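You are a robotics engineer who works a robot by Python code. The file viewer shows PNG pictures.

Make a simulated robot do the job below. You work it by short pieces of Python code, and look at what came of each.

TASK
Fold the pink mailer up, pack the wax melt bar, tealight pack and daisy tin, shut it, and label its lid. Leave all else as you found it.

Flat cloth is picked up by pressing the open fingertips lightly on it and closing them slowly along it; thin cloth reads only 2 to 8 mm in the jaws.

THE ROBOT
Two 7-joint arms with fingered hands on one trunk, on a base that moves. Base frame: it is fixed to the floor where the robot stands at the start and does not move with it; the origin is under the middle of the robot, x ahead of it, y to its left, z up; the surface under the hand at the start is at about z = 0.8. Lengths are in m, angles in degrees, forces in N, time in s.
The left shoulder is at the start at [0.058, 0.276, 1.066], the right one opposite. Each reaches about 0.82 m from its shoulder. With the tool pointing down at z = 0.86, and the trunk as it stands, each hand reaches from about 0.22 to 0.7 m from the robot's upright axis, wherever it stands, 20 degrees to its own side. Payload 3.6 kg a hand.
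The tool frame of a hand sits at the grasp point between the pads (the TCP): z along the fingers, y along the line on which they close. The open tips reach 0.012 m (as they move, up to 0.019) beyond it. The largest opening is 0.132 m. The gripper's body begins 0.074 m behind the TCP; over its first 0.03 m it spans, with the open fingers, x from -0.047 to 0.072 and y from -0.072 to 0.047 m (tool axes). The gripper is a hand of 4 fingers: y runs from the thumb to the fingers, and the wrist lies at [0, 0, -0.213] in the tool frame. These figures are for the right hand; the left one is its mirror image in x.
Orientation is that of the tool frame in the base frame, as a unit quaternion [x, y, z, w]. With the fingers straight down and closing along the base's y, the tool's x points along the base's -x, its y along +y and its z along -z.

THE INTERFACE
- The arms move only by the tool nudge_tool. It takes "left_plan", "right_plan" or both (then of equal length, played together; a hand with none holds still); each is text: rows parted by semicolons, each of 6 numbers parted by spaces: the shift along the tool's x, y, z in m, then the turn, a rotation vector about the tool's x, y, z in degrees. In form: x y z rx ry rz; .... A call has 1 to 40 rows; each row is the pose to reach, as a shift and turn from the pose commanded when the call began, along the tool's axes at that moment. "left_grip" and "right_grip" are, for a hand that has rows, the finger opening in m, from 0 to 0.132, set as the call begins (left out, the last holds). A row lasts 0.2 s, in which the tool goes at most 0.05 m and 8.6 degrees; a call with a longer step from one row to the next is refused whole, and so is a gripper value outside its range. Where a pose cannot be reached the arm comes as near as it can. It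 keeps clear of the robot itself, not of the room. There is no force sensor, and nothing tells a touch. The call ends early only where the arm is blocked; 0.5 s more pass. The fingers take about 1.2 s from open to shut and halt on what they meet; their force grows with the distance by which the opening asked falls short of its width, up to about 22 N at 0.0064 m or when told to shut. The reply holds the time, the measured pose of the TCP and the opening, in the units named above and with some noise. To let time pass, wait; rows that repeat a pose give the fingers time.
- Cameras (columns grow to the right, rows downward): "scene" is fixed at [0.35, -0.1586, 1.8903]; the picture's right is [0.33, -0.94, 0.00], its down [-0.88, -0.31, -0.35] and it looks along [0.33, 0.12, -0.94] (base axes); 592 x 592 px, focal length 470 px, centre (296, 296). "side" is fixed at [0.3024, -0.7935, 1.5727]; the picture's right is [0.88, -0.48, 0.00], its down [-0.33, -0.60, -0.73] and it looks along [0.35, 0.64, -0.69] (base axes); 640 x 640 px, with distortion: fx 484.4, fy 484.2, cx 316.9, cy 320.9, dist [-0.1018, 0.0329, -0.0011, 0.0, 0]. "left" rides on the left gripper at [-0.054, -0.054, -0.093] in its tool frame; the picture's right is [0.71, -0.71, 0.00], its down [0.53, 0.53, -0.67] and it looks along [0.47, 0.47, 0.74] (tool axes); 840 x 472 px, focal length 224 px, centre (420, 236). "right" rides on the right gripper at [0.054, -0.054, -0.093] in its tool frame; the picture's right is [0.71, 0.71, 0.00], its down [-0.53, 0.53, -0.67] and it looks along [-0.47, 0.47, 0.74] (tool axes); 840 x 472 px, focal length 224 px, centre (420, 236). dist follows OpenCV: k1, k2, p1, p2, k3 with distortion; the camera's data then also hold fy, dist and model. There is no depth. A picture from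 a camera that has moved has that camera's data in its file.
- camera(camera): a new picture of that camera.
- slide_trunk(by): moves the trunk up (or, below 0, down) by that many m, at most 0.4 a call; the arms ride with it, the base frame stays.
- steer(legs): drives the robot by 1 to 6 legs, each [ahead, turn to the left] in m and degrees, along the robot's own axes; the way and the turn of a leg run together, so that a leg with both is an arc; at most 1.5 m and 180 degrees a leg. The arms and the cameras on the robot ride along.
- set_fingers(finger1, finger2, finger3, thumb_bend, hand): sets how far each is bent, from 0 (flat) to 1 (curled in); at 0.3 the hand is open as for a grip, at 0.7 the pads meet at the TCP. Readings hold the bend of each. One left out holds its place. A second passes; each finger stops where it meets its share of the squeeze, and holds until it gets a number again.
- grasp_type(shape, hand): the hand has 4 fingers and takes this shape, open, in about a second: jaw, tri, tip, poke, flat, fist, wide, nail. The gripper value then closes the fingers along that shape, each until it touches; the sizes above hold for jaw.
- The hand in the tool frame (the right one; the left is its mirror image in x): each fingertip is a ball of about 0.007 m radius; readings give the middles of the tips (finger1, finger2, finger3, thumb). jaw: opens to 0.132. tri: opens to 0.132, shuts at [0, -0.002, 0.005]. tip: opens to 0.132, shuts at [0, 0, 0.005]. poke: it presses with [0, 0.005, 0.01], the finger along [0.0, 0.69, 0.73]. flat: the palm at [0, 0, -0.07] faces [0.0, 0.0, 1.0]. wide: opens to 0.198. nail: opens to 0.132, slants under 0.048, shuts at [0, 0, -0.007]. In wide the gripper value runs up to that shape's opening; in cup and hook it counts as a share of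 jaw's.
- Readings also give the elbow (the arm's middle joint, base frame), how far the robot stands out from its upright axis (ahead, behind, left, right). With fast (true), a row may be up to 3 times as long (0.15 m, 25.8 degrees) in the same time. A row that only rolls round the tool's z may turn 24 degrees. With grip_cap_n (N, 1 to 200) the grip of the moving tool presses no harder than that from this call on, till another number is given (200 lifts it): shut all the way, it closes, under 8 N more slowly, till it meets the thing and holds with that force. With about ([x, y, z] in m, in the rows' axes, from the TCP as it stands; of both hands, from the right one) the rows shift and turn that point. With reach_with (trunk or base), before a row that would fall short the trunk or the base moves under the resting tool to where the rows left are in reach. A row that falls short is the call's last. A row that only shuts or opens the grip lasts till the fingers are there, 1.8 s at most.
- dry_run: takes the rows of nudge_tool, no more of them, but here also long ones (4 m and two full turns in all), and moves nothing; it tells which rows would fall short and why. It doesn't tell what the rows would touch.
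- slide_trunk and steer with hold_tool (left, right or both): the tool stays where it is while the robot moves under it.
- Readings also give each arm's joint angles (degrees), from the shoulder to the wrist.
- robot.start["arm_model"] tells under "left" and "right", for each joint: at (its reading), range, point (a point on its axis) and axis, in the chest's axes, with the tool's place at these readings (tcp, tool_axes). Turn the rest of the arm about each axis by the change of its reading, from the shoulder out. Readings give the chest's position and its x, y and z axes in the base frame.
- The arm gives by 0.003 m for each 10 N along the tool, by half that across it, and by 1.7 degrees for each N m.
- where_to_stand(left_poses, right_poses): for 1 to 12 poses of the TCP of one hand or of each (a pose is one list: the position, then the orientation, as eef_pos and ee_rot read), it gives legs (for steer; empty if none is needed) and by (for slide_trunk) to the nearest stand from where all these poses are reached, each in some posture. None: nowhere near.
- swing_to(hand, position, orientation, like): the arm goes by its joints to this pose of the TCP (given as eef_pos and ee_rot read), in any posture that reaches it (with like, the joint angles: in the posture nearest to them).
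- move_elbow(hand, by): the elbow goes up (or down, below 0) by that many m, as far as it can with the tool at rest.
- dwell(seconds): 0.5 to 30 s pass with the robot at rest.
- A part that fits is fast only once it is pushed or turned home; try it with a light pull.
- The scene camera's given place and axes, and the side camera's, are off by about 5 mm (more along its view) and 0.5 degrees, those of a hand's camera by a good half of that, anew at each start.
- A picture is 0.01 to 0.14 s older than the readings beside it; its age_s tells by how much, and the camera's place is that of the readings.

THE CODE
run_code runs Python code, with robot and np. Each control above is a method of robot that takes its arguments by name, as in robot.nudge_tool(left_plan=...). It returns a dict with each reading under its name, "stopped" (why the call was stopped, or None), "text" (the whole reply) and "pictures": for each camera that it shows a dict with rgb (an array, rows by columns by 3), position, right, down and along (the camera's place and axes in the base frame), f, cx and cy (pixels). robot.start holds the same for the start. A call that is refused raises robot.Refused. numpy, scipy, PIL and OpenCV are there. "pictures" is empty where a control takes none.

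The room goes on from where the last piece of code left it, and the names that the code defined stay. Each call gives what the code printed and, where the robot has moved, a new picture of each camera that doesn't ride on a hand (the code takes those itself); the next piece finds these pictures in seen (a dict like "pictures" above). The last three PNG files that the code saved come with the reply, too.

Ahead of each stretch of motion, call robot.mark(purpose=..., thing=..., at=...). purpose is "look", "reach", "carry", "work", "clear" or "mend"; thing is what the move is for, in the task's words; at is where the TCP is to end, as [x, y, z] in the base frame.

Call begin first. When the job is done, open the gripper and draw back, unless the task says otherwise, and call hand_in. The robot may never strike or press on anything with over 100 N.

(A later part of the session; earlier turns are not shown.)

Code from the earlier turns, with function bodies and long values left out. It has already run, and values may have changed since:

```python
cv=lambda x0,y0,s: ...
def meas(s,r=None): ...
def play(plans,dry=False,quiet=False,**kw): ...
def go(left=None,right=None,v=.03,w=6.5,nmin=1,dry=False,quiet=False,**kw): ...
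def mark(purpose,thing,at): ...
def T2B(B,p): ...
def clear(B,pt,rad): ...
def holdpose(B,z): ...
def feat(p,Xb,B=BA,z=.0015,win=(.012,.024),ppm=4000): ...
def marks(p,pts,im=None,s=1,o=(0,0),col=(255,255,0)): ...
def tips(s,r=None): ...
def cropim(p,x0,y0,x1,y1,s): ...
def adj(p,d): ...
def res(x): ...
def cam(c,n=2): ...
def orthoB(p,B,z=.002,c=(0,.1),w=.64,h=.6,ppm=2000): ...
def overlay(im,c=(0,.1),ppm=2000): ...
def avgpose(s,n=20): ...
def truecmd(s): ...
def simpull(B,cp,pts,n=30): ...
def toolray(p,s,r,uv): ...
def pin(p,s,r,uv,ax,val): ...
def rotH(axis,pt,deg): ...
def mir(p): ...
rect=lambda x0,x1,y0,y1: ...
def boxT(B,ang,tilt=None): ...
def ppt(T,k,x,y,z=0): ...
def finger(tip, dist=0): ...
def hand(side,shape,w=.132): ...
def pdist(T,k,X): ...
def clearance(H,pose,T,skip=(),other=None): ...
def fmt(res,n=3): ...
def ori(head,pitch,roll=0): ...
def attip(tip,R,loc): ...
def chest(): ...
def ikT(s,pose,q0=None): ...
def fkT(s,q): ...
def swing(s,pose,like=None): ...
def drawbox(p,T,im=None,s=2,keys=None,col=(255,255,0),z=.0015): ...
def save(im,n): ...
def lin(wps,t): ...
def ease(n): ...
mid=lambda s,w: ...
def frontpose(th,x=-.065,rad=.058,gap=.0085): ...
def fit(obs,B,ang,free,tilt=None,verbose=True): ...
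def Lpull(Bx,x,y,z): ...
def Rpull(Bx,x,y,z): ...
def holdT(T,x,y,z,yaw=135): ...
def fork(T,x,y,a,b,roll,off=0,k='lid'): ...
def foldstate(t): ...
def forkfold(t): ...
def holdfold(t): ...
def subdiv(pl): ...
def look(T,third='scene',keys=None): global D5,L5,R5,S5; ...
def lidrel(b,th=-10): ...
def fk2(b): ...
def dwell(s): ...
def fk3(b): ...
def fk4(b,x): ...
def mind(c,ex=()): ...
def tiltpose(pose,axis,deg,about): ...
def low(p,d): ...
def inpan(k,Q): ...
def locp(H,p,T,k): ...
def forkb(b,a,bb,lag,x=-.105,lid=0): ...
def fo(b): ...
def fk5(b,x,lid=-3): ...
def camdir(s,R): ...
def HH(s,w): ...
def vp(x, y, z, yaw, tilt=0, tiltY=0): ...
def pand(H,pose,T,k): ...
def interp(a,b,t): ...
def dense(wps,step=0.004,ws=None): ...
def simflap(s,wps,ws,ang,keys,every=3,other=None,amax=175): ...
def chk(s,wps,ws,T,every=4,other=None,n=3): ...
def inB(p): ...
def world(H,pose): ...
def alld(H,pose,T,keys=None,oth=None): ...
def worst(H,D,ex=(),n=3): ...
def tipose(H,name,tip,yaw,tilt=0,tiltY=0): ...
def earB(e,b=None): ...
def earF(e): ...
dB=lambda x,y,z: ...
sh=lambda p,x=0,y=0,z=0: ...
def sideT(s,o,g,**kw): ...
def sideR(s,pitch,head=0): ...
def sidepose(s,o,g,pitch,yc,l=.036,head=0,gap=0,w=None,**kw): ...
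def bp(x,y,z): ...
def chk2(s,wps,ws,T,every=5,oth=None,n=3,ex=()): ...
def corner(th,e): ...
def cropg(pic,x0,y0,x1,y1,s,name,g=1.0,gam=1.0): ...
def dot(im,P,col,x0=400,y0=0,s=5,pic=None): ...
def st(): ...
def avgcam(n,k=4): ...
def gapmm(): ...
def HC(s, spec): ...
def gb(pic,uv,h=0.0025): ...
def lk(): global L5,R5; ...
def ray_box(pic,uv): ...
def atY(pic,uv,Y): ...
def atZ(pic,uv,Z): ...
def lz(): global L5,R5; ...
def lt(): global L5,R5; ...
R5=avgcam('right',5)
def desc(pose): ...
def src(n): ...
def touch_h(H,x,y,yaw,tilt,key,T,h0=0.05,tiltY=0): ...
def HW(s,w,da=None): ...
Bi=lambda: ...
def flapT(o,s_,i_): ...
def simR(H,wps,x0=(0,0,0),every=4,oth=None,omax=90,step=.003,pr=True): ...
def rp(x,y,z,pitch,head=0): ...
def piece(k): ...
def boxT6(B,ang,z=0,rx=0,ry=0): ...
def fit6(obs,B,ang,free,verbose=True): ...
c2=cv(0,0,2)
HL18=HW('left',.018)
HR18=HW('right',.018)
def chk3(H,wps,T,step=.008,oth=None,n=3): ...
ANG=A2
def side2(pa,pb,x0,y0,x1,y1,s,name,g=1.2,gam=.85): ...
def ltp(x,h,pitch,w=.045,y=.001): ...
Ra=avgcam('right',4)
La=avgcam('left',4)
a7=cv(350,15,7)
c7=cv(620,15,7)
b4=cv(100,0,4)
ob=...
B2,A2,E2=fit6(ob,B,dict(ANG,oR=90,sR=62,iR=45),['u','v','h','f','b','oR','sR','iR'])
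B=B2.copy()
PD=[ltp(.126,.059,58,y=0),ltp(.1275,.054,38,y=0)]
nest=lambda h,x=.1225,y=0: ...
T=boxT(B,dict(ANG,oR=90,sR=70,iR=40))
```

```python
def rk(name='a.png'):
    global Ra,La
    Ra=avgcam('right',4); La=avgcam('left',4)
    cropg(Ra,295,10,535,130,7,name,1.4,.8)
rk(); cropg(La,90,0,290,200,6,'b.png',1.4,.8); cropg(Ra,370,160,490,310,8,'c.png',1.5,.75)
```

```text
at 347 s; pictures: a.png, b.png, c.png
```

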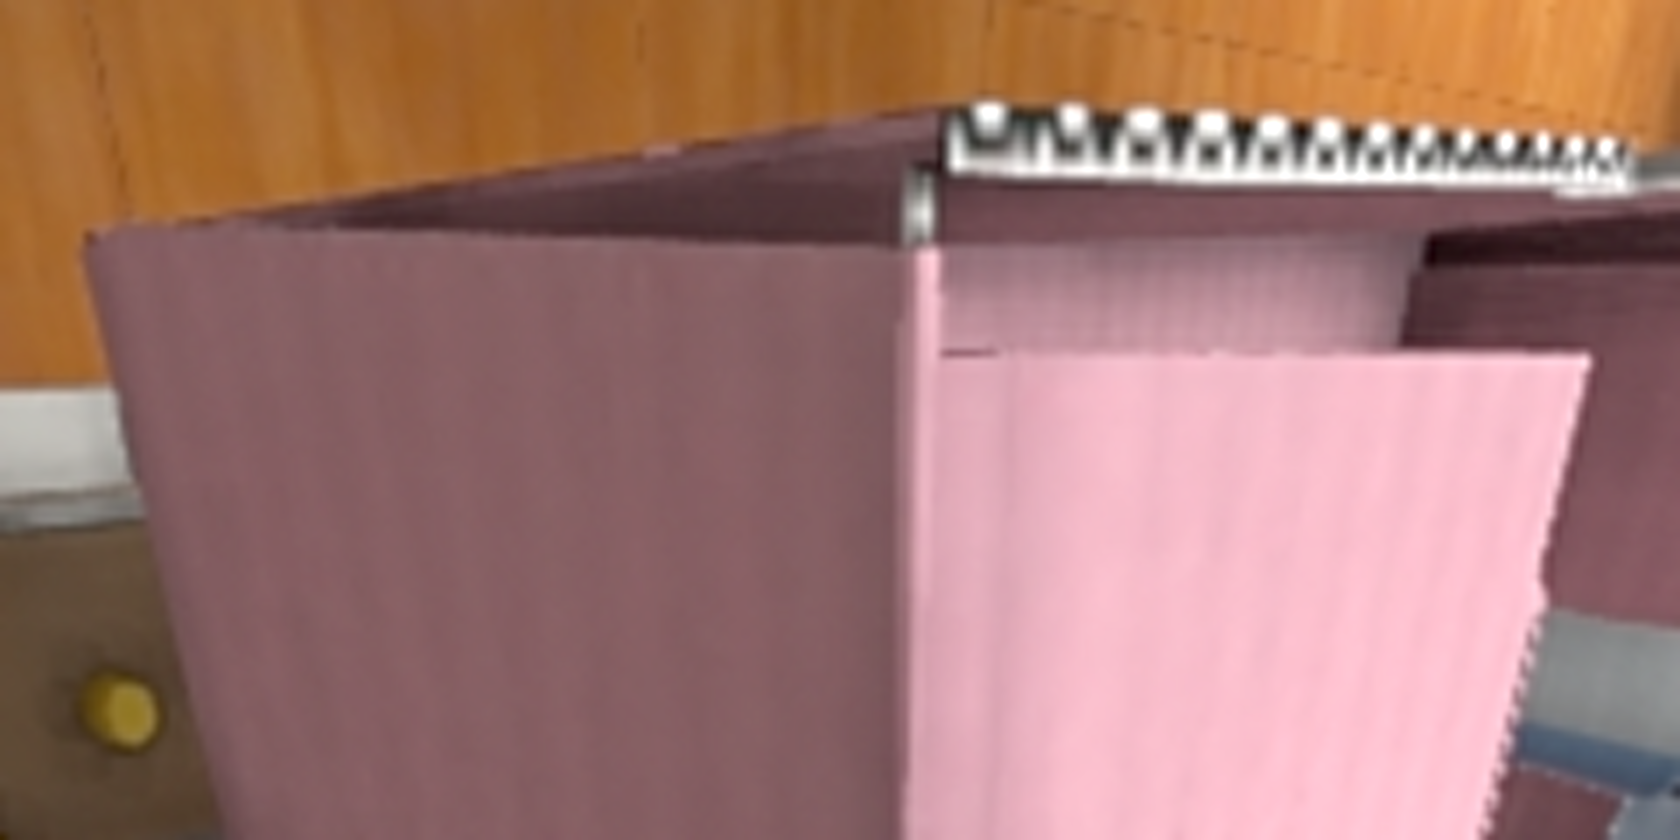

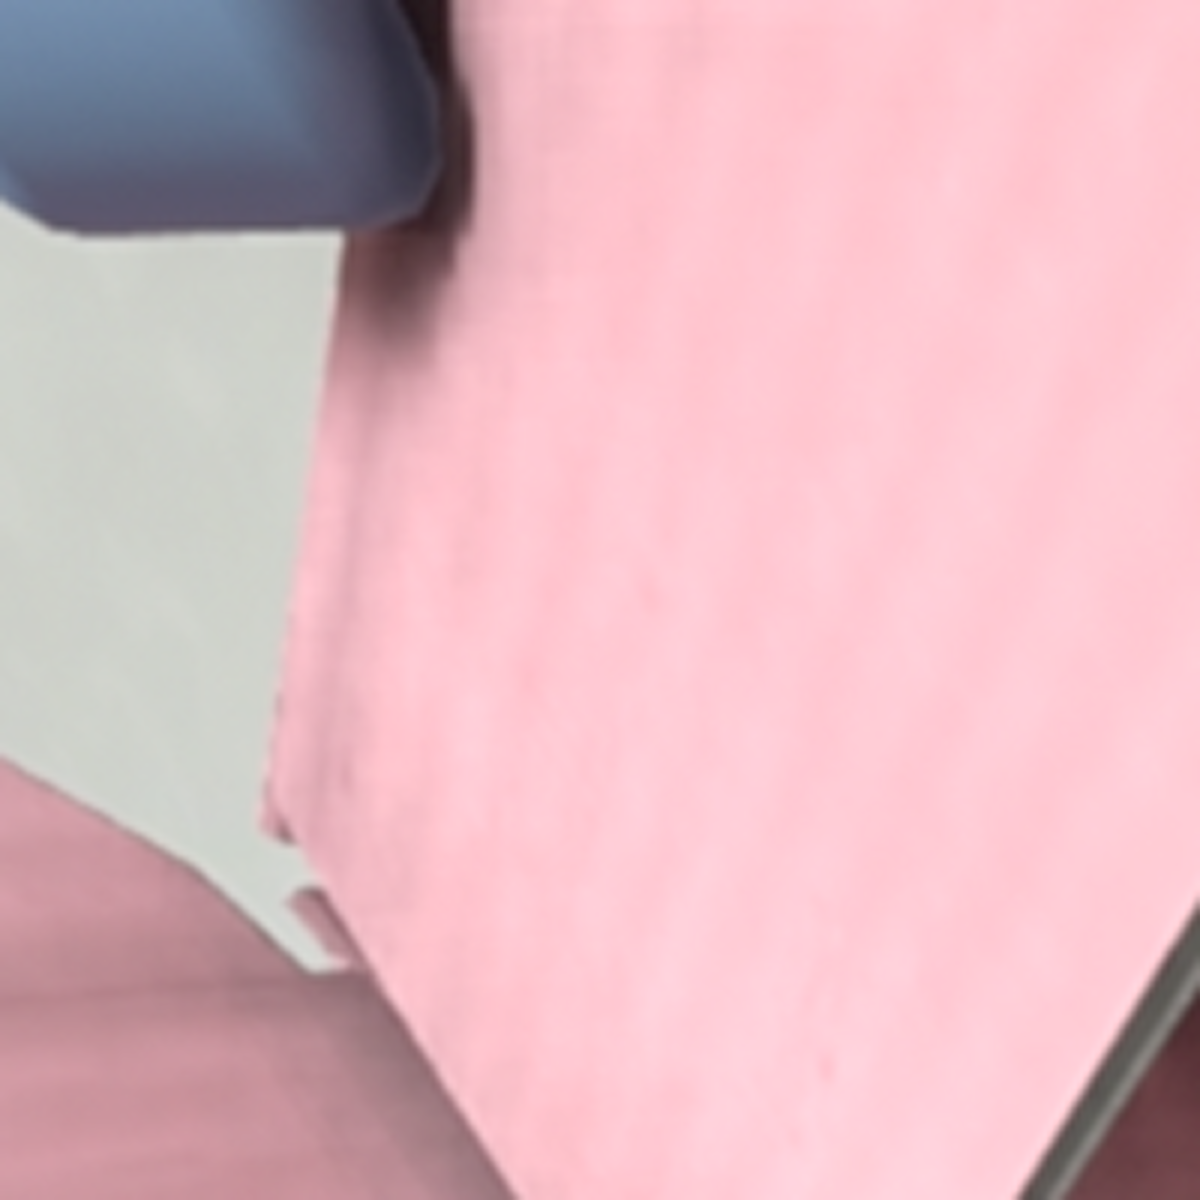

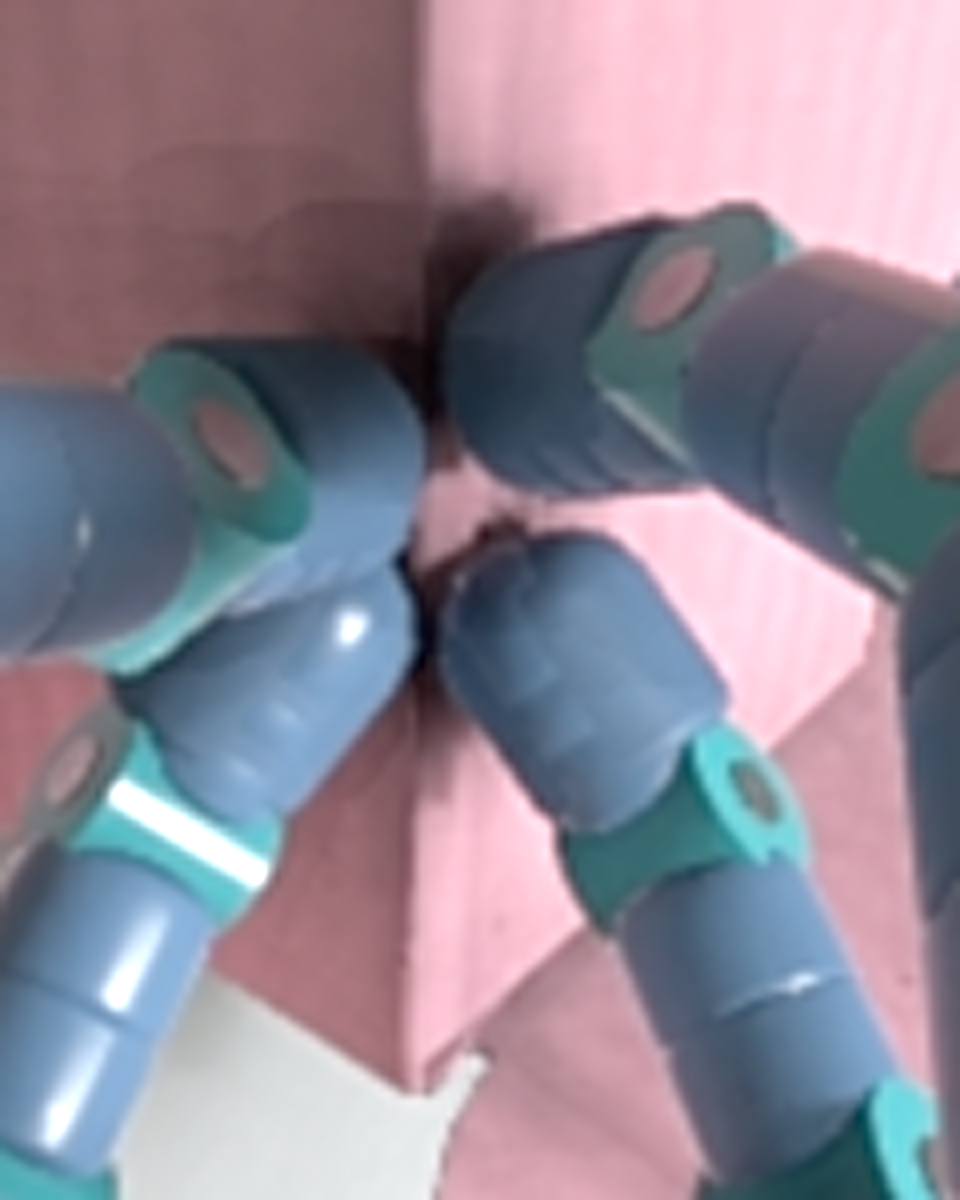

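```python
r=play({'right':[nest(.069,.1212),nest(.066,.1203),nest(.063,.120),nest(.062,.120)]}); st(); print([inB(t).round(4) for t in tips('right')])
rk(); cropg(La,90,0,490,290,4,'b.png',1.3,.8); cropg(Ra,370,160,490,310,8,'c.png',1.5,.75)
```

```text
TEXT ["right joints allow a turn about the tool's z of: [200.0, -360.0]"]
right p [ 0.5235 -0.3878  0.874 ] err mm [ 1.  -3.5 12. ] rot err [ 1.1 -0.6 -0. ] w 0.0193 q [24.8, 40.1, -60.9, 107.6, 72.7, -37.4, 2.7] elbow [ 0.405 -0.809  1.06 ]
R [0.1235 0.0009 0.074 ] f1 [ 0.1142 -0.01    0.0803]  L [0.004  0.0081 0.022 ] [array([0.0191, 0.0086, 0.0257]), array([0.0061, 0.023 , 0.0181]), array([-0.0071,  0.008 ,  0.01  ])]
[array([ 0.1142, -0.01  ,  0.0803]), array([0.1138, 0.0105, 0.0803]), array([0.1267, 0.0067, 0.0691]), array([ 0.1261, -0.0047,  0.0684])]
at 348 s; pictures: scene, side, a.png, b.png, c.png
```

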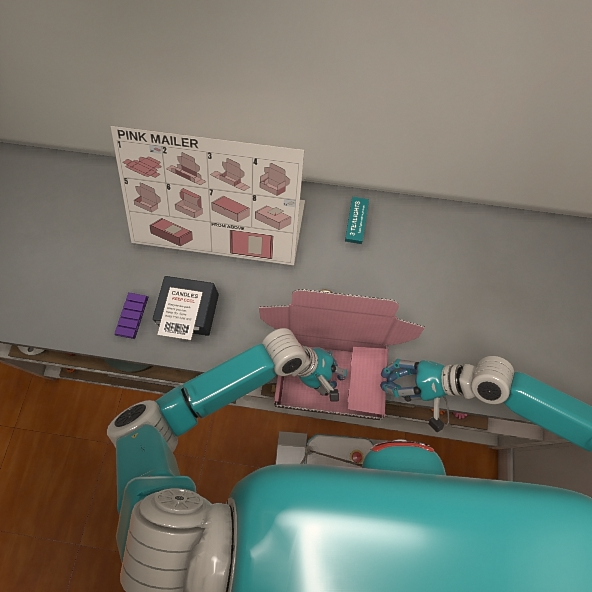

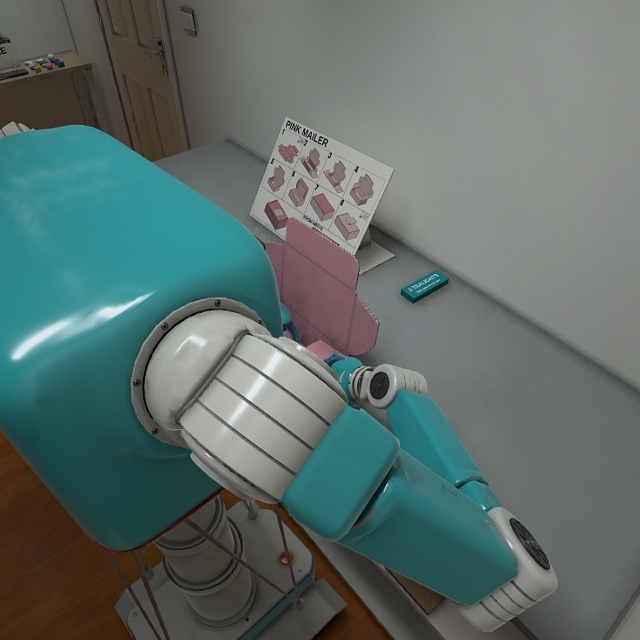

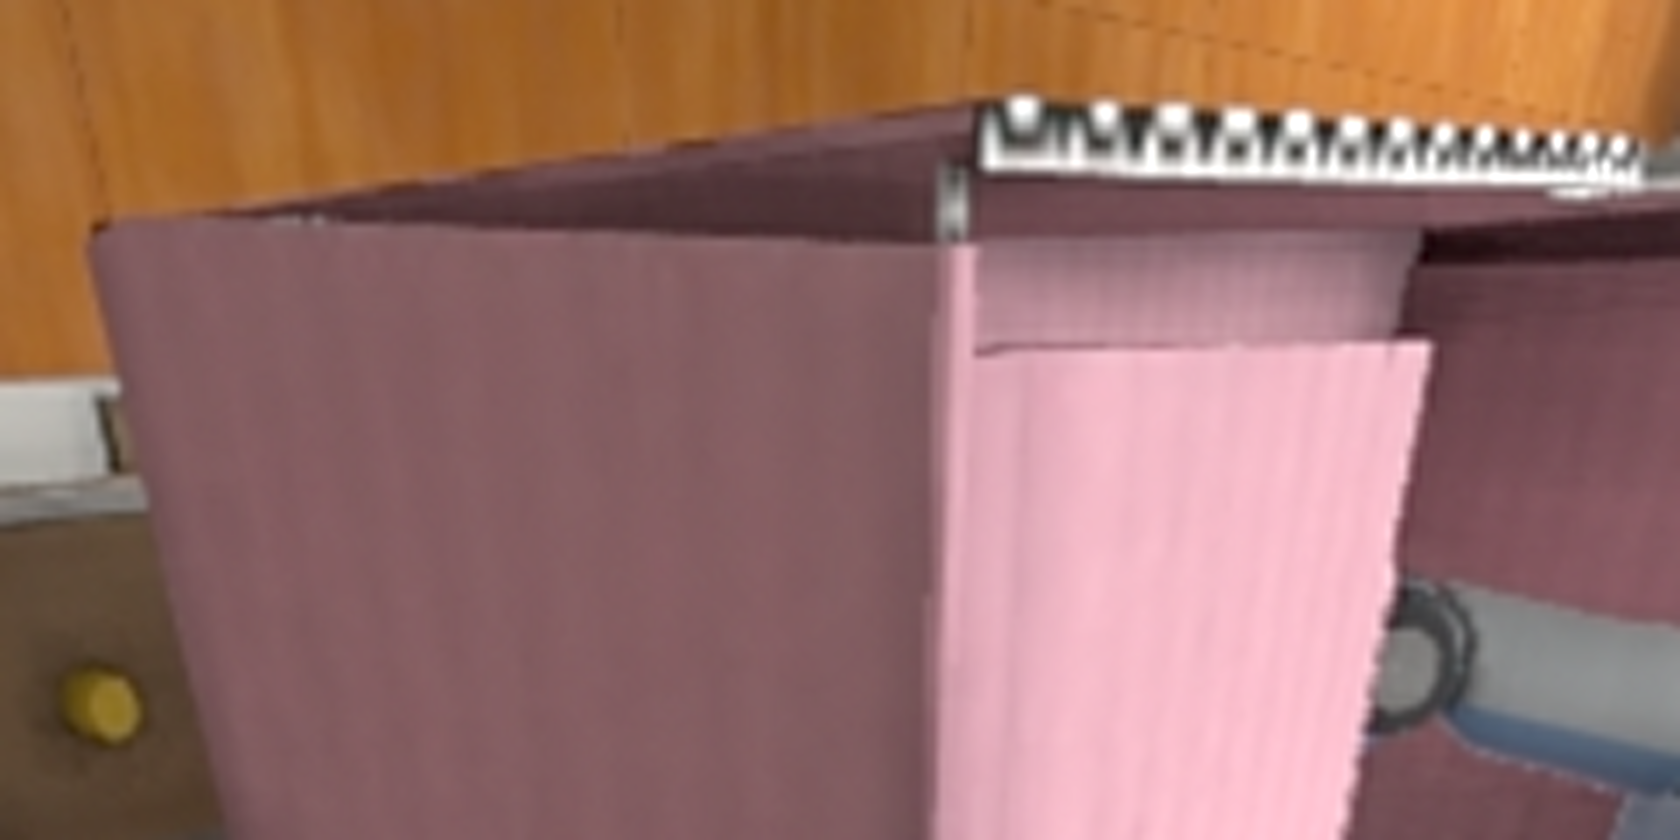

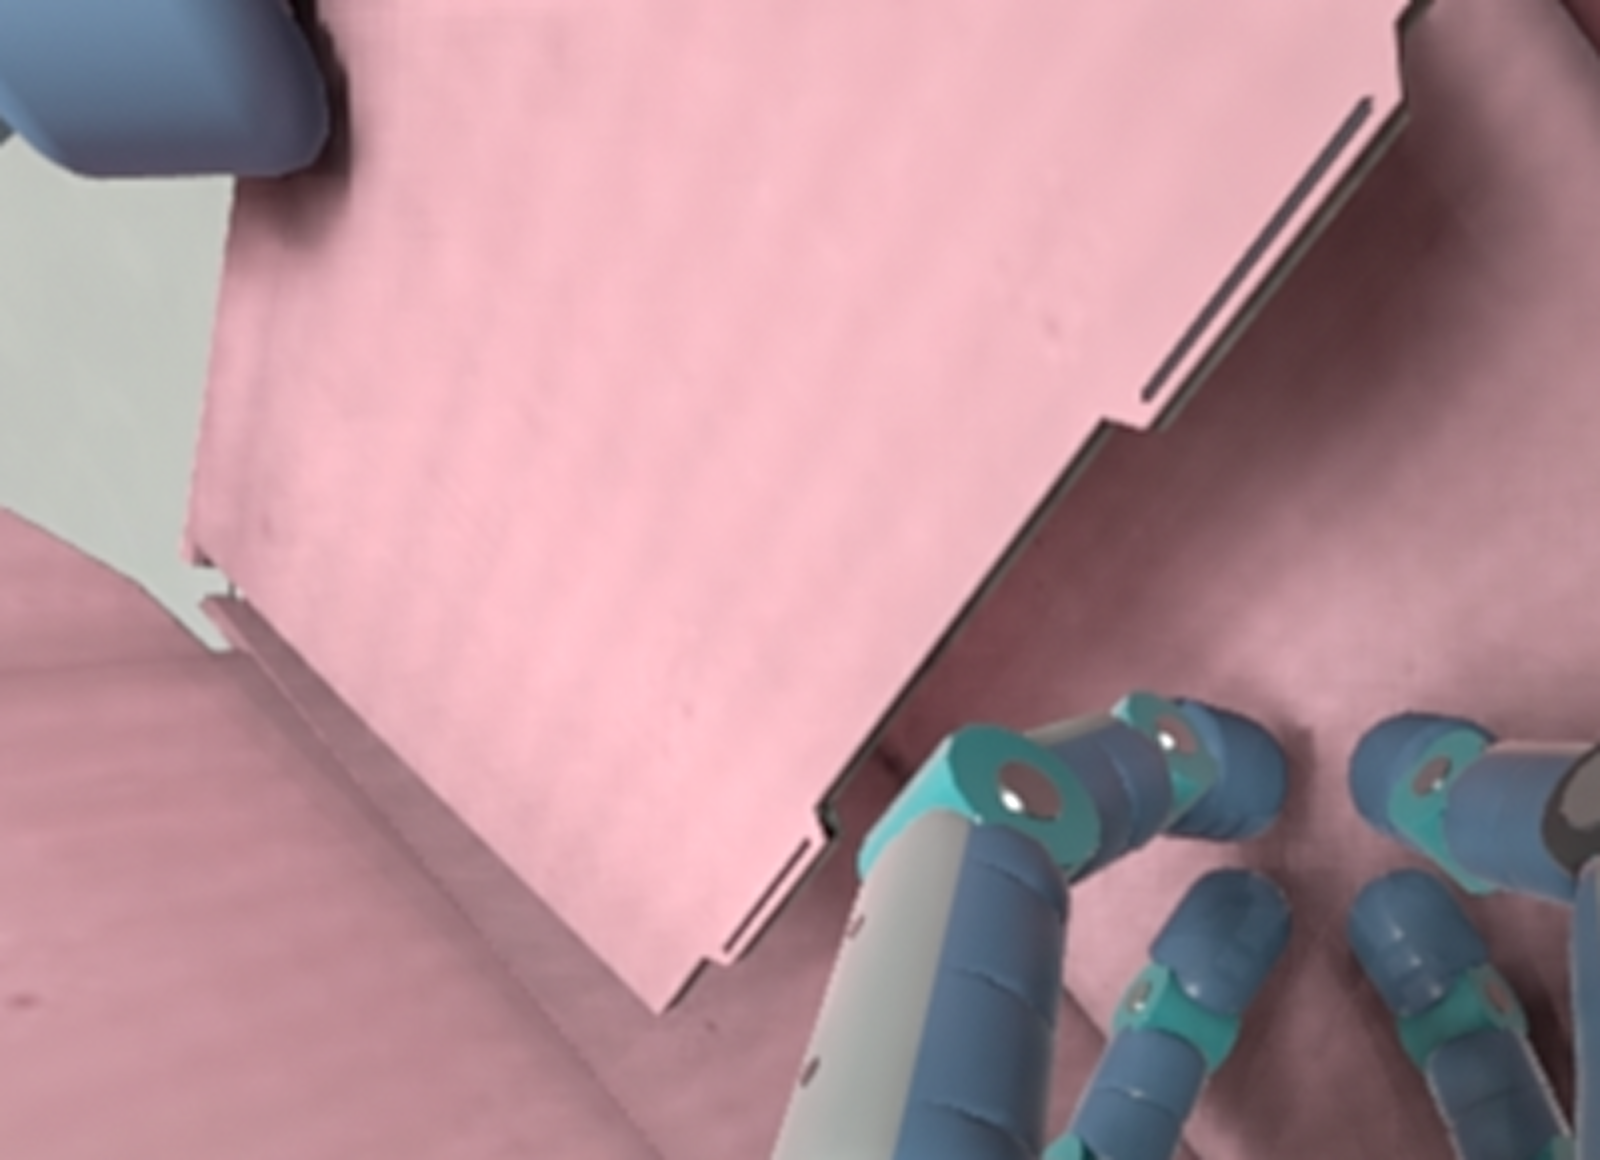

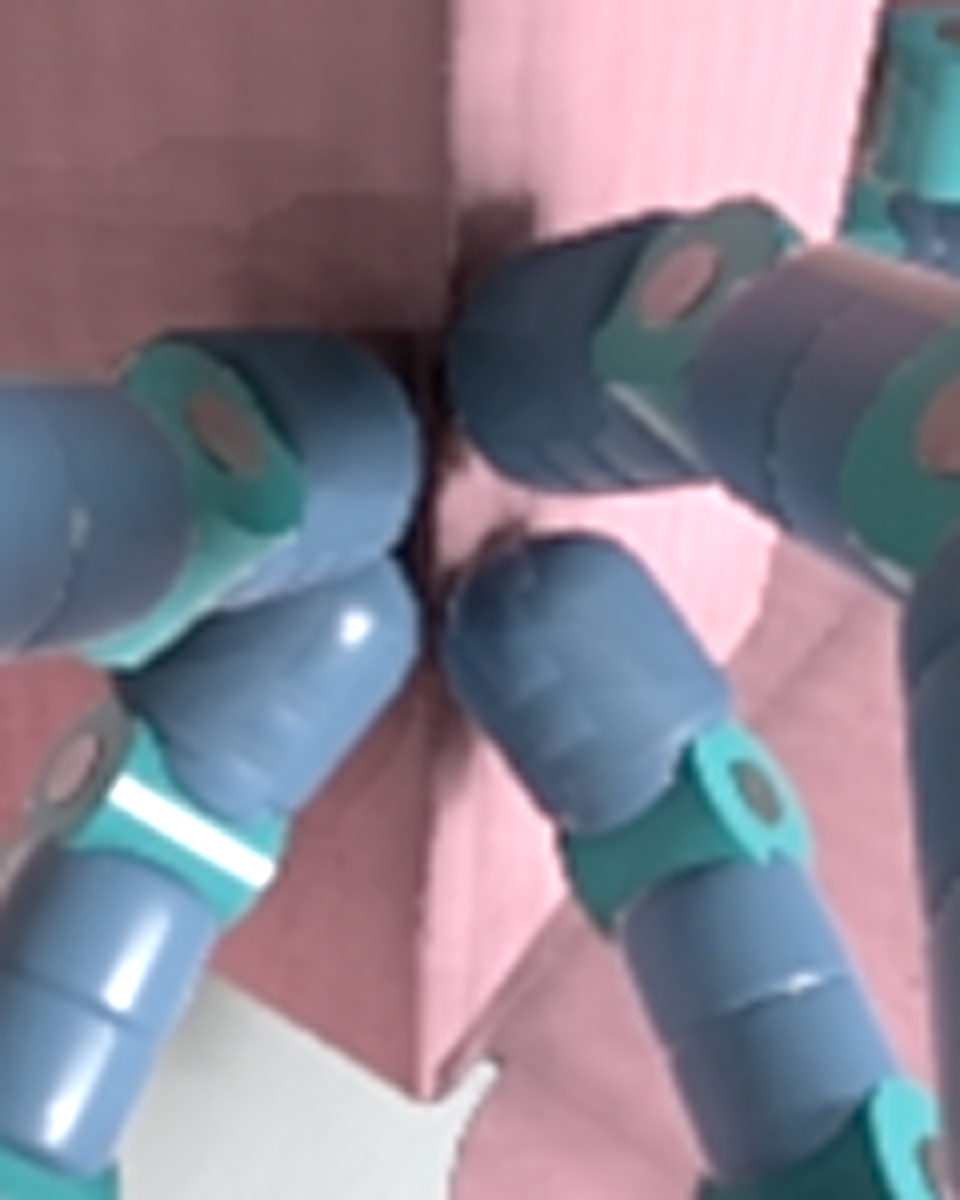

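```python
def Tg(g,smin=65):
    s_=min(90,max(smin,.5*g)); return boxT(B,dict(ANG,oR=90,sR=s_,iR=g-s_))
def simL(H,wps,g0=100,every=3,oth=None):
    g=g0
    for n,(t,p,w) in enumerate(dense(wps,.003)):
        while g<185 and pand(H,p,Tg(g),'iR')[0]<0: g+=1
        T_=Tg(g); d,nm,W=pand(H,p,T_,'iR'); q=np.linalg.inv(T_['iR'])@np.r_[W,1]
        if n%every==0 or abs(t-round(t))<1e-9:
            D=alld(H,p,T_,oth=oth); D.pop('iR')
            print('%.2f'%t,inB(p[0]).round(3),'g',g,nm,'d%.0f l%.0f'%(d*1e3,(q[0]-.193245)*1e3),worst(H,D,n=3))
oth=(HR18,meas('right'))
WP=[vp(-.001,.006,.045,90,-30),vp(.004,.003,.082,90,-30),vp(.030,.001,.094,90,-30),vp(.050,0,.082,90,-30),vp(.053,0,.058,90,-32),vp(.060,0,.040,90,-38),vp(.072,0,.030,90,-44),vp(.082,0,.0275,90,-45)]
simL(HL18,[meas('left')]+WP,oth=oth)
q=None
for p in WP:
    q,e,el=ikT('left',p,q); print(np.round(q),round(e,4),el.round(2))
```

```text
0.12 [0.003 0.008 0.025] g 100 f1m d7 l86 [(3, 'f3tip', 'base'), (6, 'f3tip', 'table'), (19, 'f2p', 'b')]
0.50 [0.002 0.007 0.033] g 100 f1m d9 l87 [(11, 'f3tip', 'base'), (14, 'f3tip', 'table'), (20, 'f2p', 'b')]
0.88 [-0.     0.006  0.042] g 100 f1m d11 l89 [(20, 'f3tip', 'base'), (22, 'f2p', 'b'), (22, 'f2p', 'lid')]
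1.00 [-0.001  0.006  0.045] g 100 f1m d11 l90 [(22, 'f2p', 'b'), (22, 'f2p', 'lid'), (23, 'f3tip', 'base')]
1.15 [-0.     0.006  0.051] g 100 f1m d12 l88 [(23, 'f2p', 'b'), (23, 'f2p', 'lid'), (28, 'f3tip', 'base')]
1.38 [0.001 0.005 0.059] g 100 f1d d14 l89 [(25, 'f2p', 'lid'), (27, 'f2p', 'b'), (34, 'thp', 'f')]
1.62 [0.002 0.004 0.068] g 100 f1tip d15 l90 [(27, 'f2p', 'lid'), (32, 'f2p', 'b'), (36, 'wrist', 'tuck')]
1.85 [0.003 0.003 0.076] g 100 f1tip d18 l87 [(28, 'f2p', 'lid'), (37, 'f2m', 'b'), (38, 'wrist', 'tuck')]
2.00 [0.004 0.003 0.082] g 100 f1tip d21 l85 [(30, 'f2p', 'lid'), (39, 'wrist', 'tuck'), (40, 'f2m', 'b')]
2.10 [0.007 0.003 0.083] g 100 f1tip d20 l82 [(30, 'f2p', 'lid'), (39, 'wrist', 'tuck'), (41, 'f2m', 'b')]
2.40 [0.014 0.002 0.087] g 100 f1tip d20 l74 [(31, 'f2p', 'lid'), (40, 'wrist', 'tuck'), (44, 'f2m', 'b')]
2.70 [0.022 0.002 0.09 ] g 100 f2tip d19 l81 [(32, 'f2p', 'lid'), (41, 'wrist', 'tuck'), (46, 'f2m', 'b')]
3.00 [0.03  0.001 0.094] g 100 f2tip d19 l73 [(33, 'f2p', 'lid'), (42, 'wrist', 'tuck'), (49, 'f2m', 'b')]
3.38 [0.037 0.001 0.089] g 100 f3tip d11 l81 [(33, 'f2p', 'lid'), (42, 'wrist', 'tuck'), (46, 'thm', 'f')]
3.75 [0.045 0.    0.085] g 100 f3tip d3 l74 [(33, 'f2p', 'lid'), (39, 'f1d', 'other'), (41, 'f1tip', 'sR')]
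4.00 [ 0.05  -0.     0.082] g 102 f3tip d0 l70 [(33, 'f2p', 'lid'), (34, 'f1d', 'other'), (35, 'f1tip', 'sR')]
4.11 [ 0.05  -0.     0.079] g 105 f3tip d1 l70 [(32, 'f1m', 'other'), (32, 'f2p', 'lid'), (34, 'f1d', 'sR')]
4.44 [ 0.051 -0.     0.071] g 111 f3tip d0 l70 [(29, 'f1m', 'other'), (31, 'f1m', 'sR'), (31, 'f2p', 'lid')]
4.78 [ 0.052 -0.     0.063] g 118 f3tip d1 l71 [(27, 'f1m', 'other'), (28, 'f1m', 'sR'), (30, 'f2p', 'lid')]
5.00 [0.053 0.    0.058] g 122 f1tip d1 l41 [(26, 'f1m', 'other'), (26, 'f1m', 'sR'), (29, 'thp', 'f')]
5.14 [0.054 0.    0.055] g 125 f1tip d1 l41 [(26, 'f1m', 'other'), (26, 'f1m', 'sR'), (28, 'thp', 'f')]
5.57 [ 0.057 -0.     0.048] g 135 f1tip d1 l41 [(24, 'f1m', 'other'), (24, 'f1m', 'sR'), (24, 'f3tip', 'base')]
6.00 [ 0.06 -0.    0.04] g 143 f1tip d0 l43 [(16, 'f3tip', 'base'), (19, 'f3tip', 'table'), (23, 'f1m', 'sR')]
6.50 [0.066 0.    0.035] g 153 f1tip d1 l41 [(11, 'f3tip', 'base'), (14, 'f3tip', 'table'), (19, 'f1m', 'sR')]
7.00 [ 0.072 -0.     0.03 ] g 162 f1tip d0 l41 [(5, 'f3m', 'base'), (8, 'f3m', 'table'), (16, 'f1m', 'sR')]
7.75 [ 0.08  -0.     0.028] g 173 f1tip d0 l39 [(3, 'f3m', 'base'), (6, 'f3m', 'table'), (9, 'f1m', 'sR')]
8.00 [ 0.082 -0.     0.027] g 176 f1tip d0 l39 [(2, 'f3m', 'base'), (5, 'f3m', 'table'), (7, 'f1m', 'sR')]
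[ 21.  33. -50. 107.  55. -69.  53.] 0.0009 [0.33 0.06 1.04]
[ 23.  34. -49. 113.  56. -74.  58.] 0.0016 [0.34 0.07 1.04]
[ 25.  30. -50. 114.  54. -76.  62.] 0.0013 [0.36 0.05 1.04]
[ 26.  27. -52. 111.  51. -75.  62.] 0.0007 [0.36 0.03 1.03]
[ 24.  26. -53. 107.  51. -70.  58.] 0.0014 [0.35 0.03 1.02]
[ 20.  26. -52. 103.  55. -62.  51.] 0.003 [0.33 0.03 1.02]
[ 18.  25. -51.  98.  60. -56.  43.] 0.0033 [0.32 0.03 1.01]
[ 18.  23. -51.  97.  60. -55.  43.] 0.0005 [0.32 0.02 1.01]
at 348 s; pictures: none, as the robot has not moved
```

```python
WP=[vp(-.001,.006,.045,90,-30),vp(.006,.003,.082,90,-30),vp(.036,.001,.096,90,-30),vp(.060,0,.084,90,-30),vp(.062,0,.062,90,-32),vp(.065,0,.044,90,-38),vp(.073,0,.032,90,-44),vp(.080,0,.029,90,-45)]
mark('work','inner right side wall of the pink mailer',WP[-1][0])
r=go(left=WP,v=.014,w=5); st(); print([inB(t).round(4) for t in tips('right')])
T=Tg(172); look(T)
```

```text
TEXT ["left joints allow a turn about the tool's z of: [360.0, -150.0]"]
left p [ 0.5193 -0.3433  0.8306] err mm [-1.7  1.1  1.6] rot err [-0.2 -0.1 -0.1] w 0.0183 q [19.0, 25.1, -52.1, 98.8, 60.6, -54.6, 43.8] elbow [0.326 0.029 1.012]
R [0.1235 0.0017 0.0715] f1 [ 0.1141 -0.0092  0.0777]  L [ 0.0789 -0.0017  0.0306] [array([ 0.0897, -0.0023,  0.0369]), array([0.0819, 0.0132, 0.0273]), array([ 0.0713, -0.0019,  0.0162])]
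[array([ 0.1141, -0.0092,  0.0777]), array([0.1137, 0.0113, 0.0778]), array([0.1261, 0.0083, 0.066 ]), array([ 0.1261, -0.0039,  0.0659])]
at 351 s; pictures: scene, side, a.png, b.png, c.png
```

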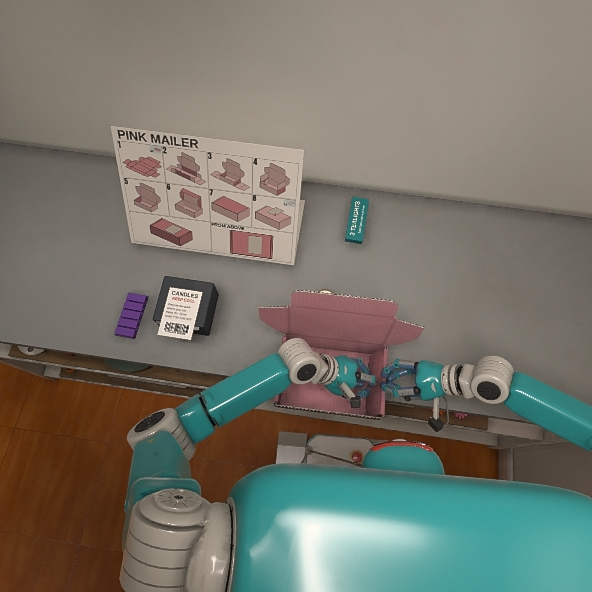

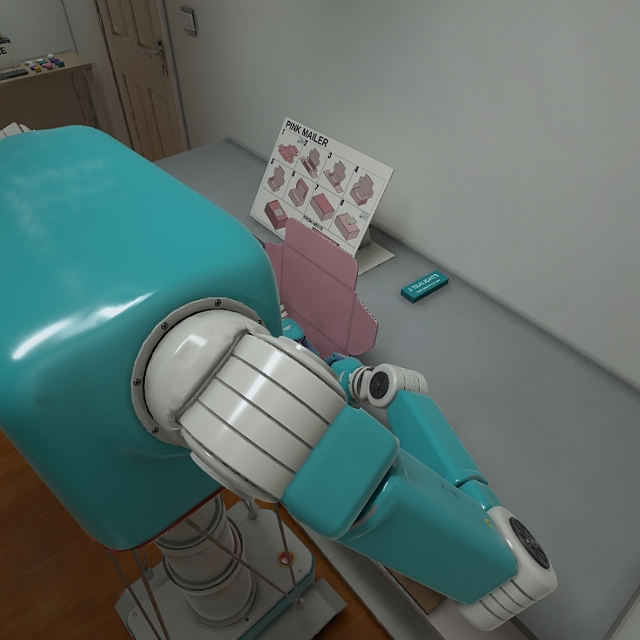

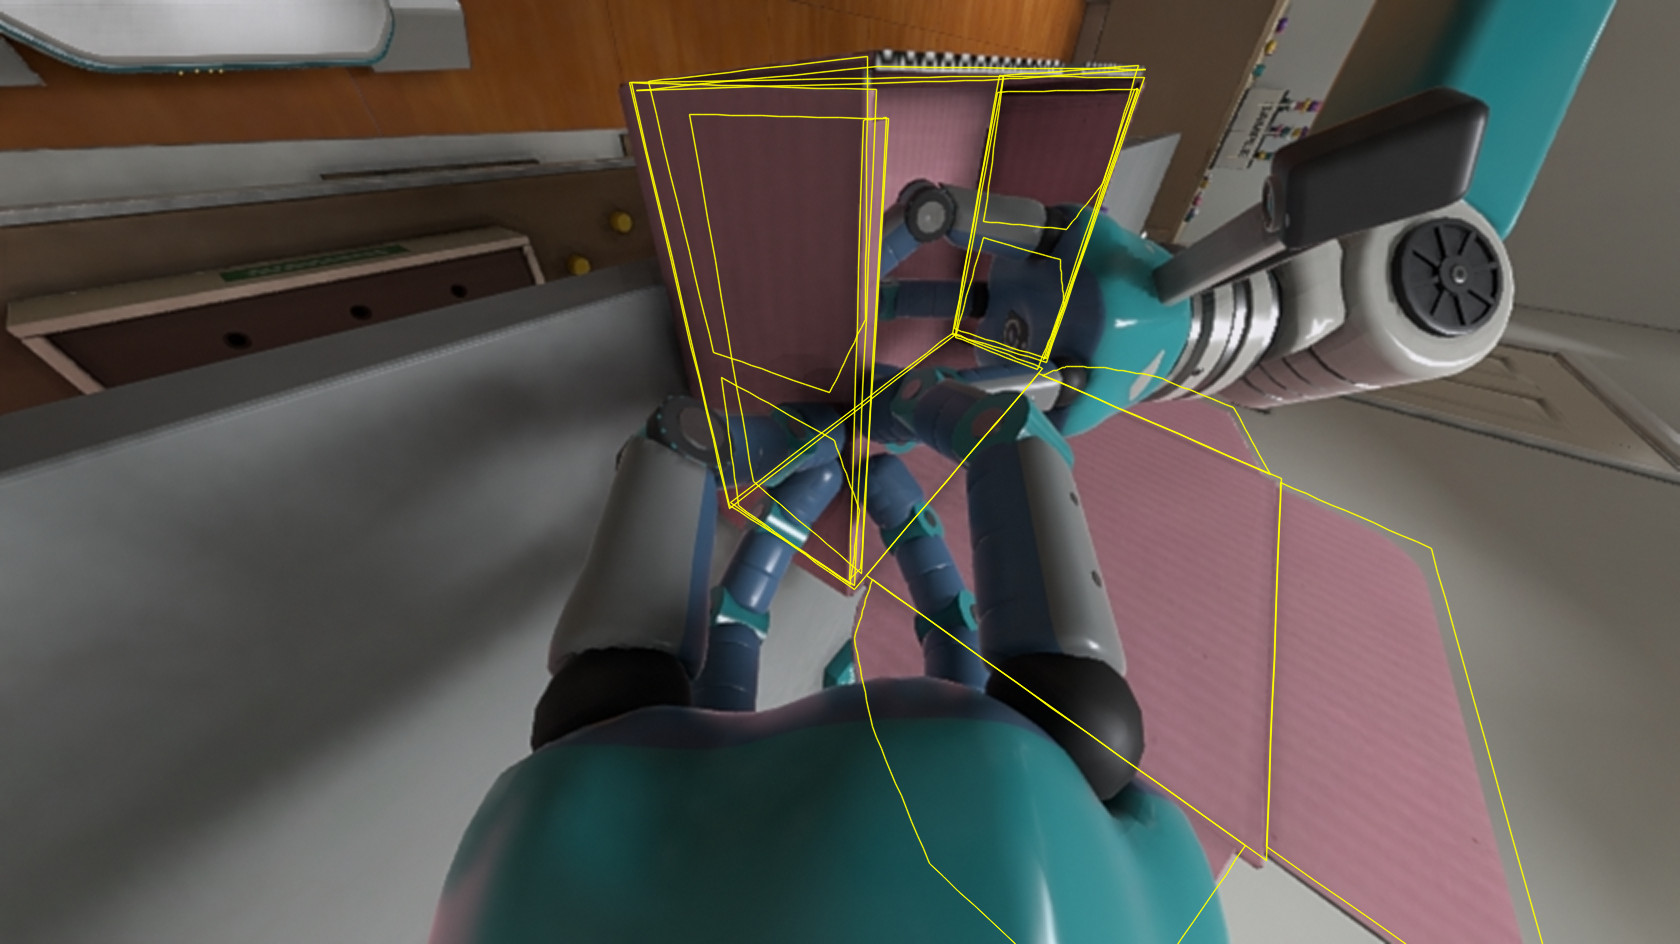

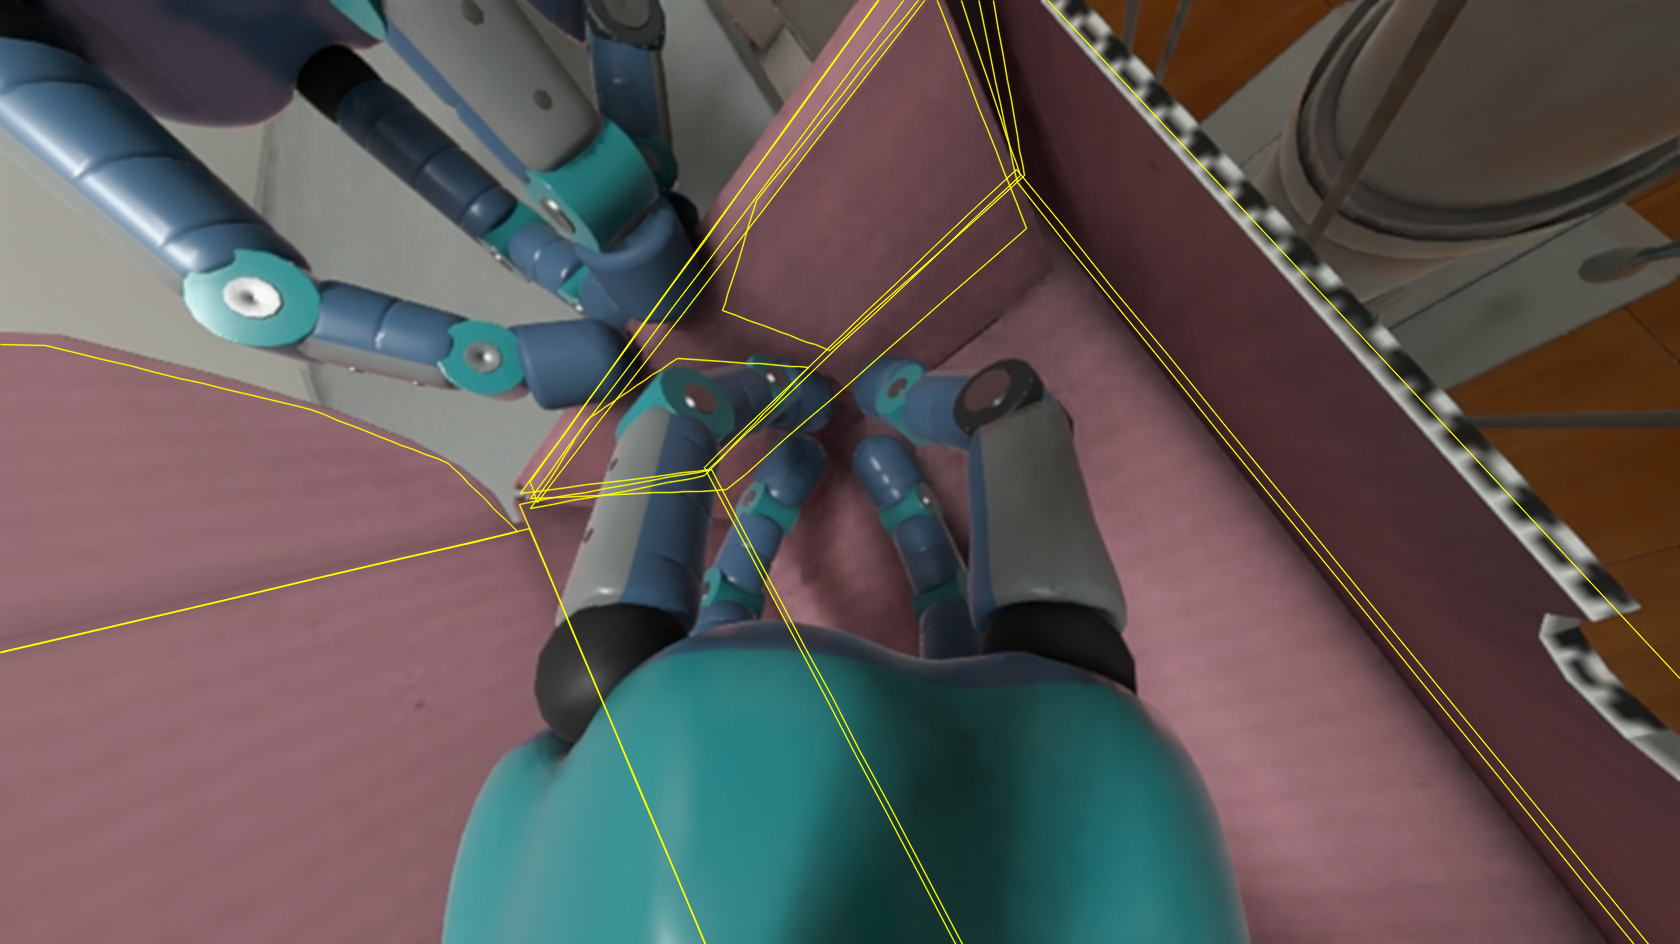

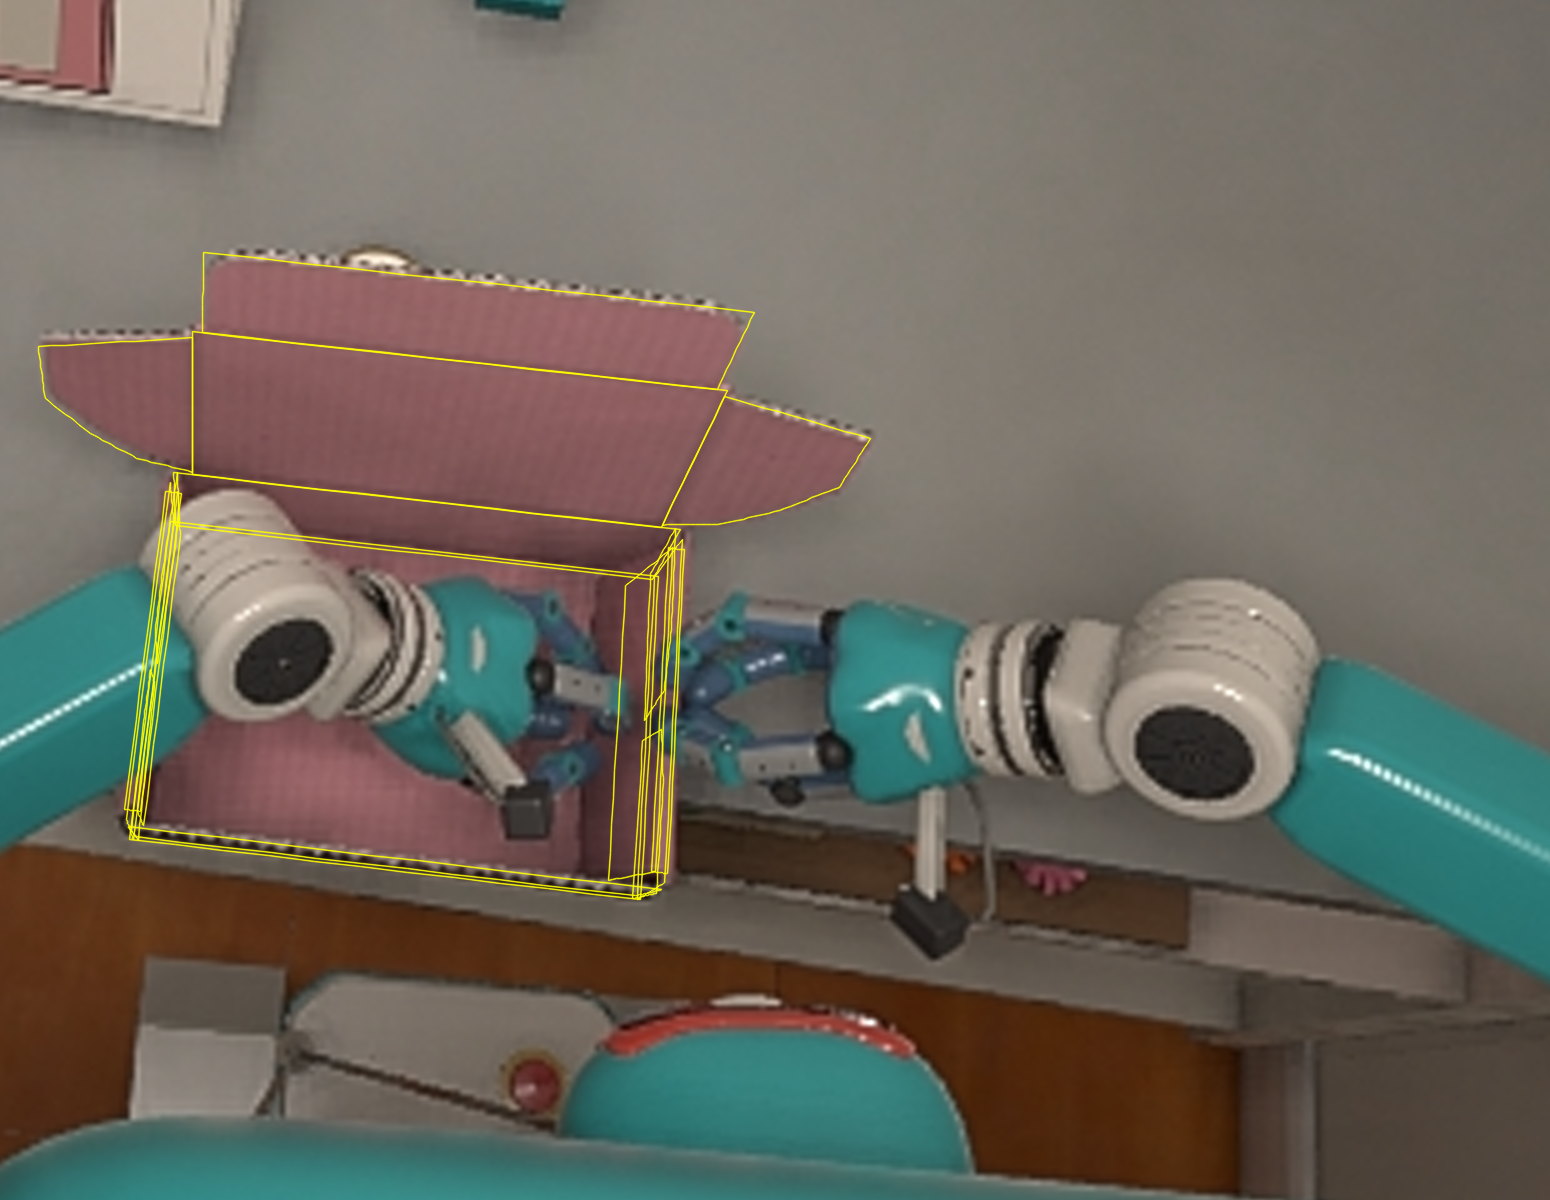

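```python
r=play({'left':[vp(.083,0,.0282,90,-45),vp(.086,0,.0278,90,-45),vp(.0885,0,.0275,90,-45),vp(.090,0,.0275,90,-45)],'right':[nest(.0605,.120)]*4}); st(); print([inB(t).round(4) for t in tips('right')])
T=Tg(180); look(T)
La=avgcam('left',4); cropg(La,400,40,600,220,7,'a.png',1.6,.75)
```

```text
TEXT ["left joints allow a turn about the tool's z of: [360.0, -150.0]", "right joints allow a turn about the tool's z of: [200.0, -360.0]"]
left p [ 0.5197 -0.3446  0.8316] err mm [-1.7  9.8  4.1] rot err [-0.  -0.2 -0.3] w 0.0194 q [19.3, 24.4, -52.2, 98.3, 60.1, -54.8, 44.1] elbow [0.33  0.022 1.008]
right p [ 0.5248 -0.3876  0.8732] err mm [ 2.3 -3.3 12.7] rot err [ 0.8 -0.4  0.1] w 0.0198 q [24.7, 40.4, -60.8, 107.6, 73.1, -37.4, 2.4] elbow [ 0.404 -0.813  1.059]
R [0.1234 0.0022 0.0732] f1 [ 0.1141 -0.0087  0.0794]  L [ 0.0802 -0.0014  0.0316] [array([ 0.0888, -0.0018,  0.0374]), array([0.0833, 0.0135, 0.0283]), array([ 0.0725, -0.0015,  0.0172])]
[array([ 0.1141, -0.0087,  0.0794]), array([0.1136, 0.0118, 0.0795]), array([0.1261, 0.0088, 0.0677]), array([ 0.1257, -0.0041,  0.0667])]
at 353 s; pictures: scene, side, b.png, c.png, a.png
```

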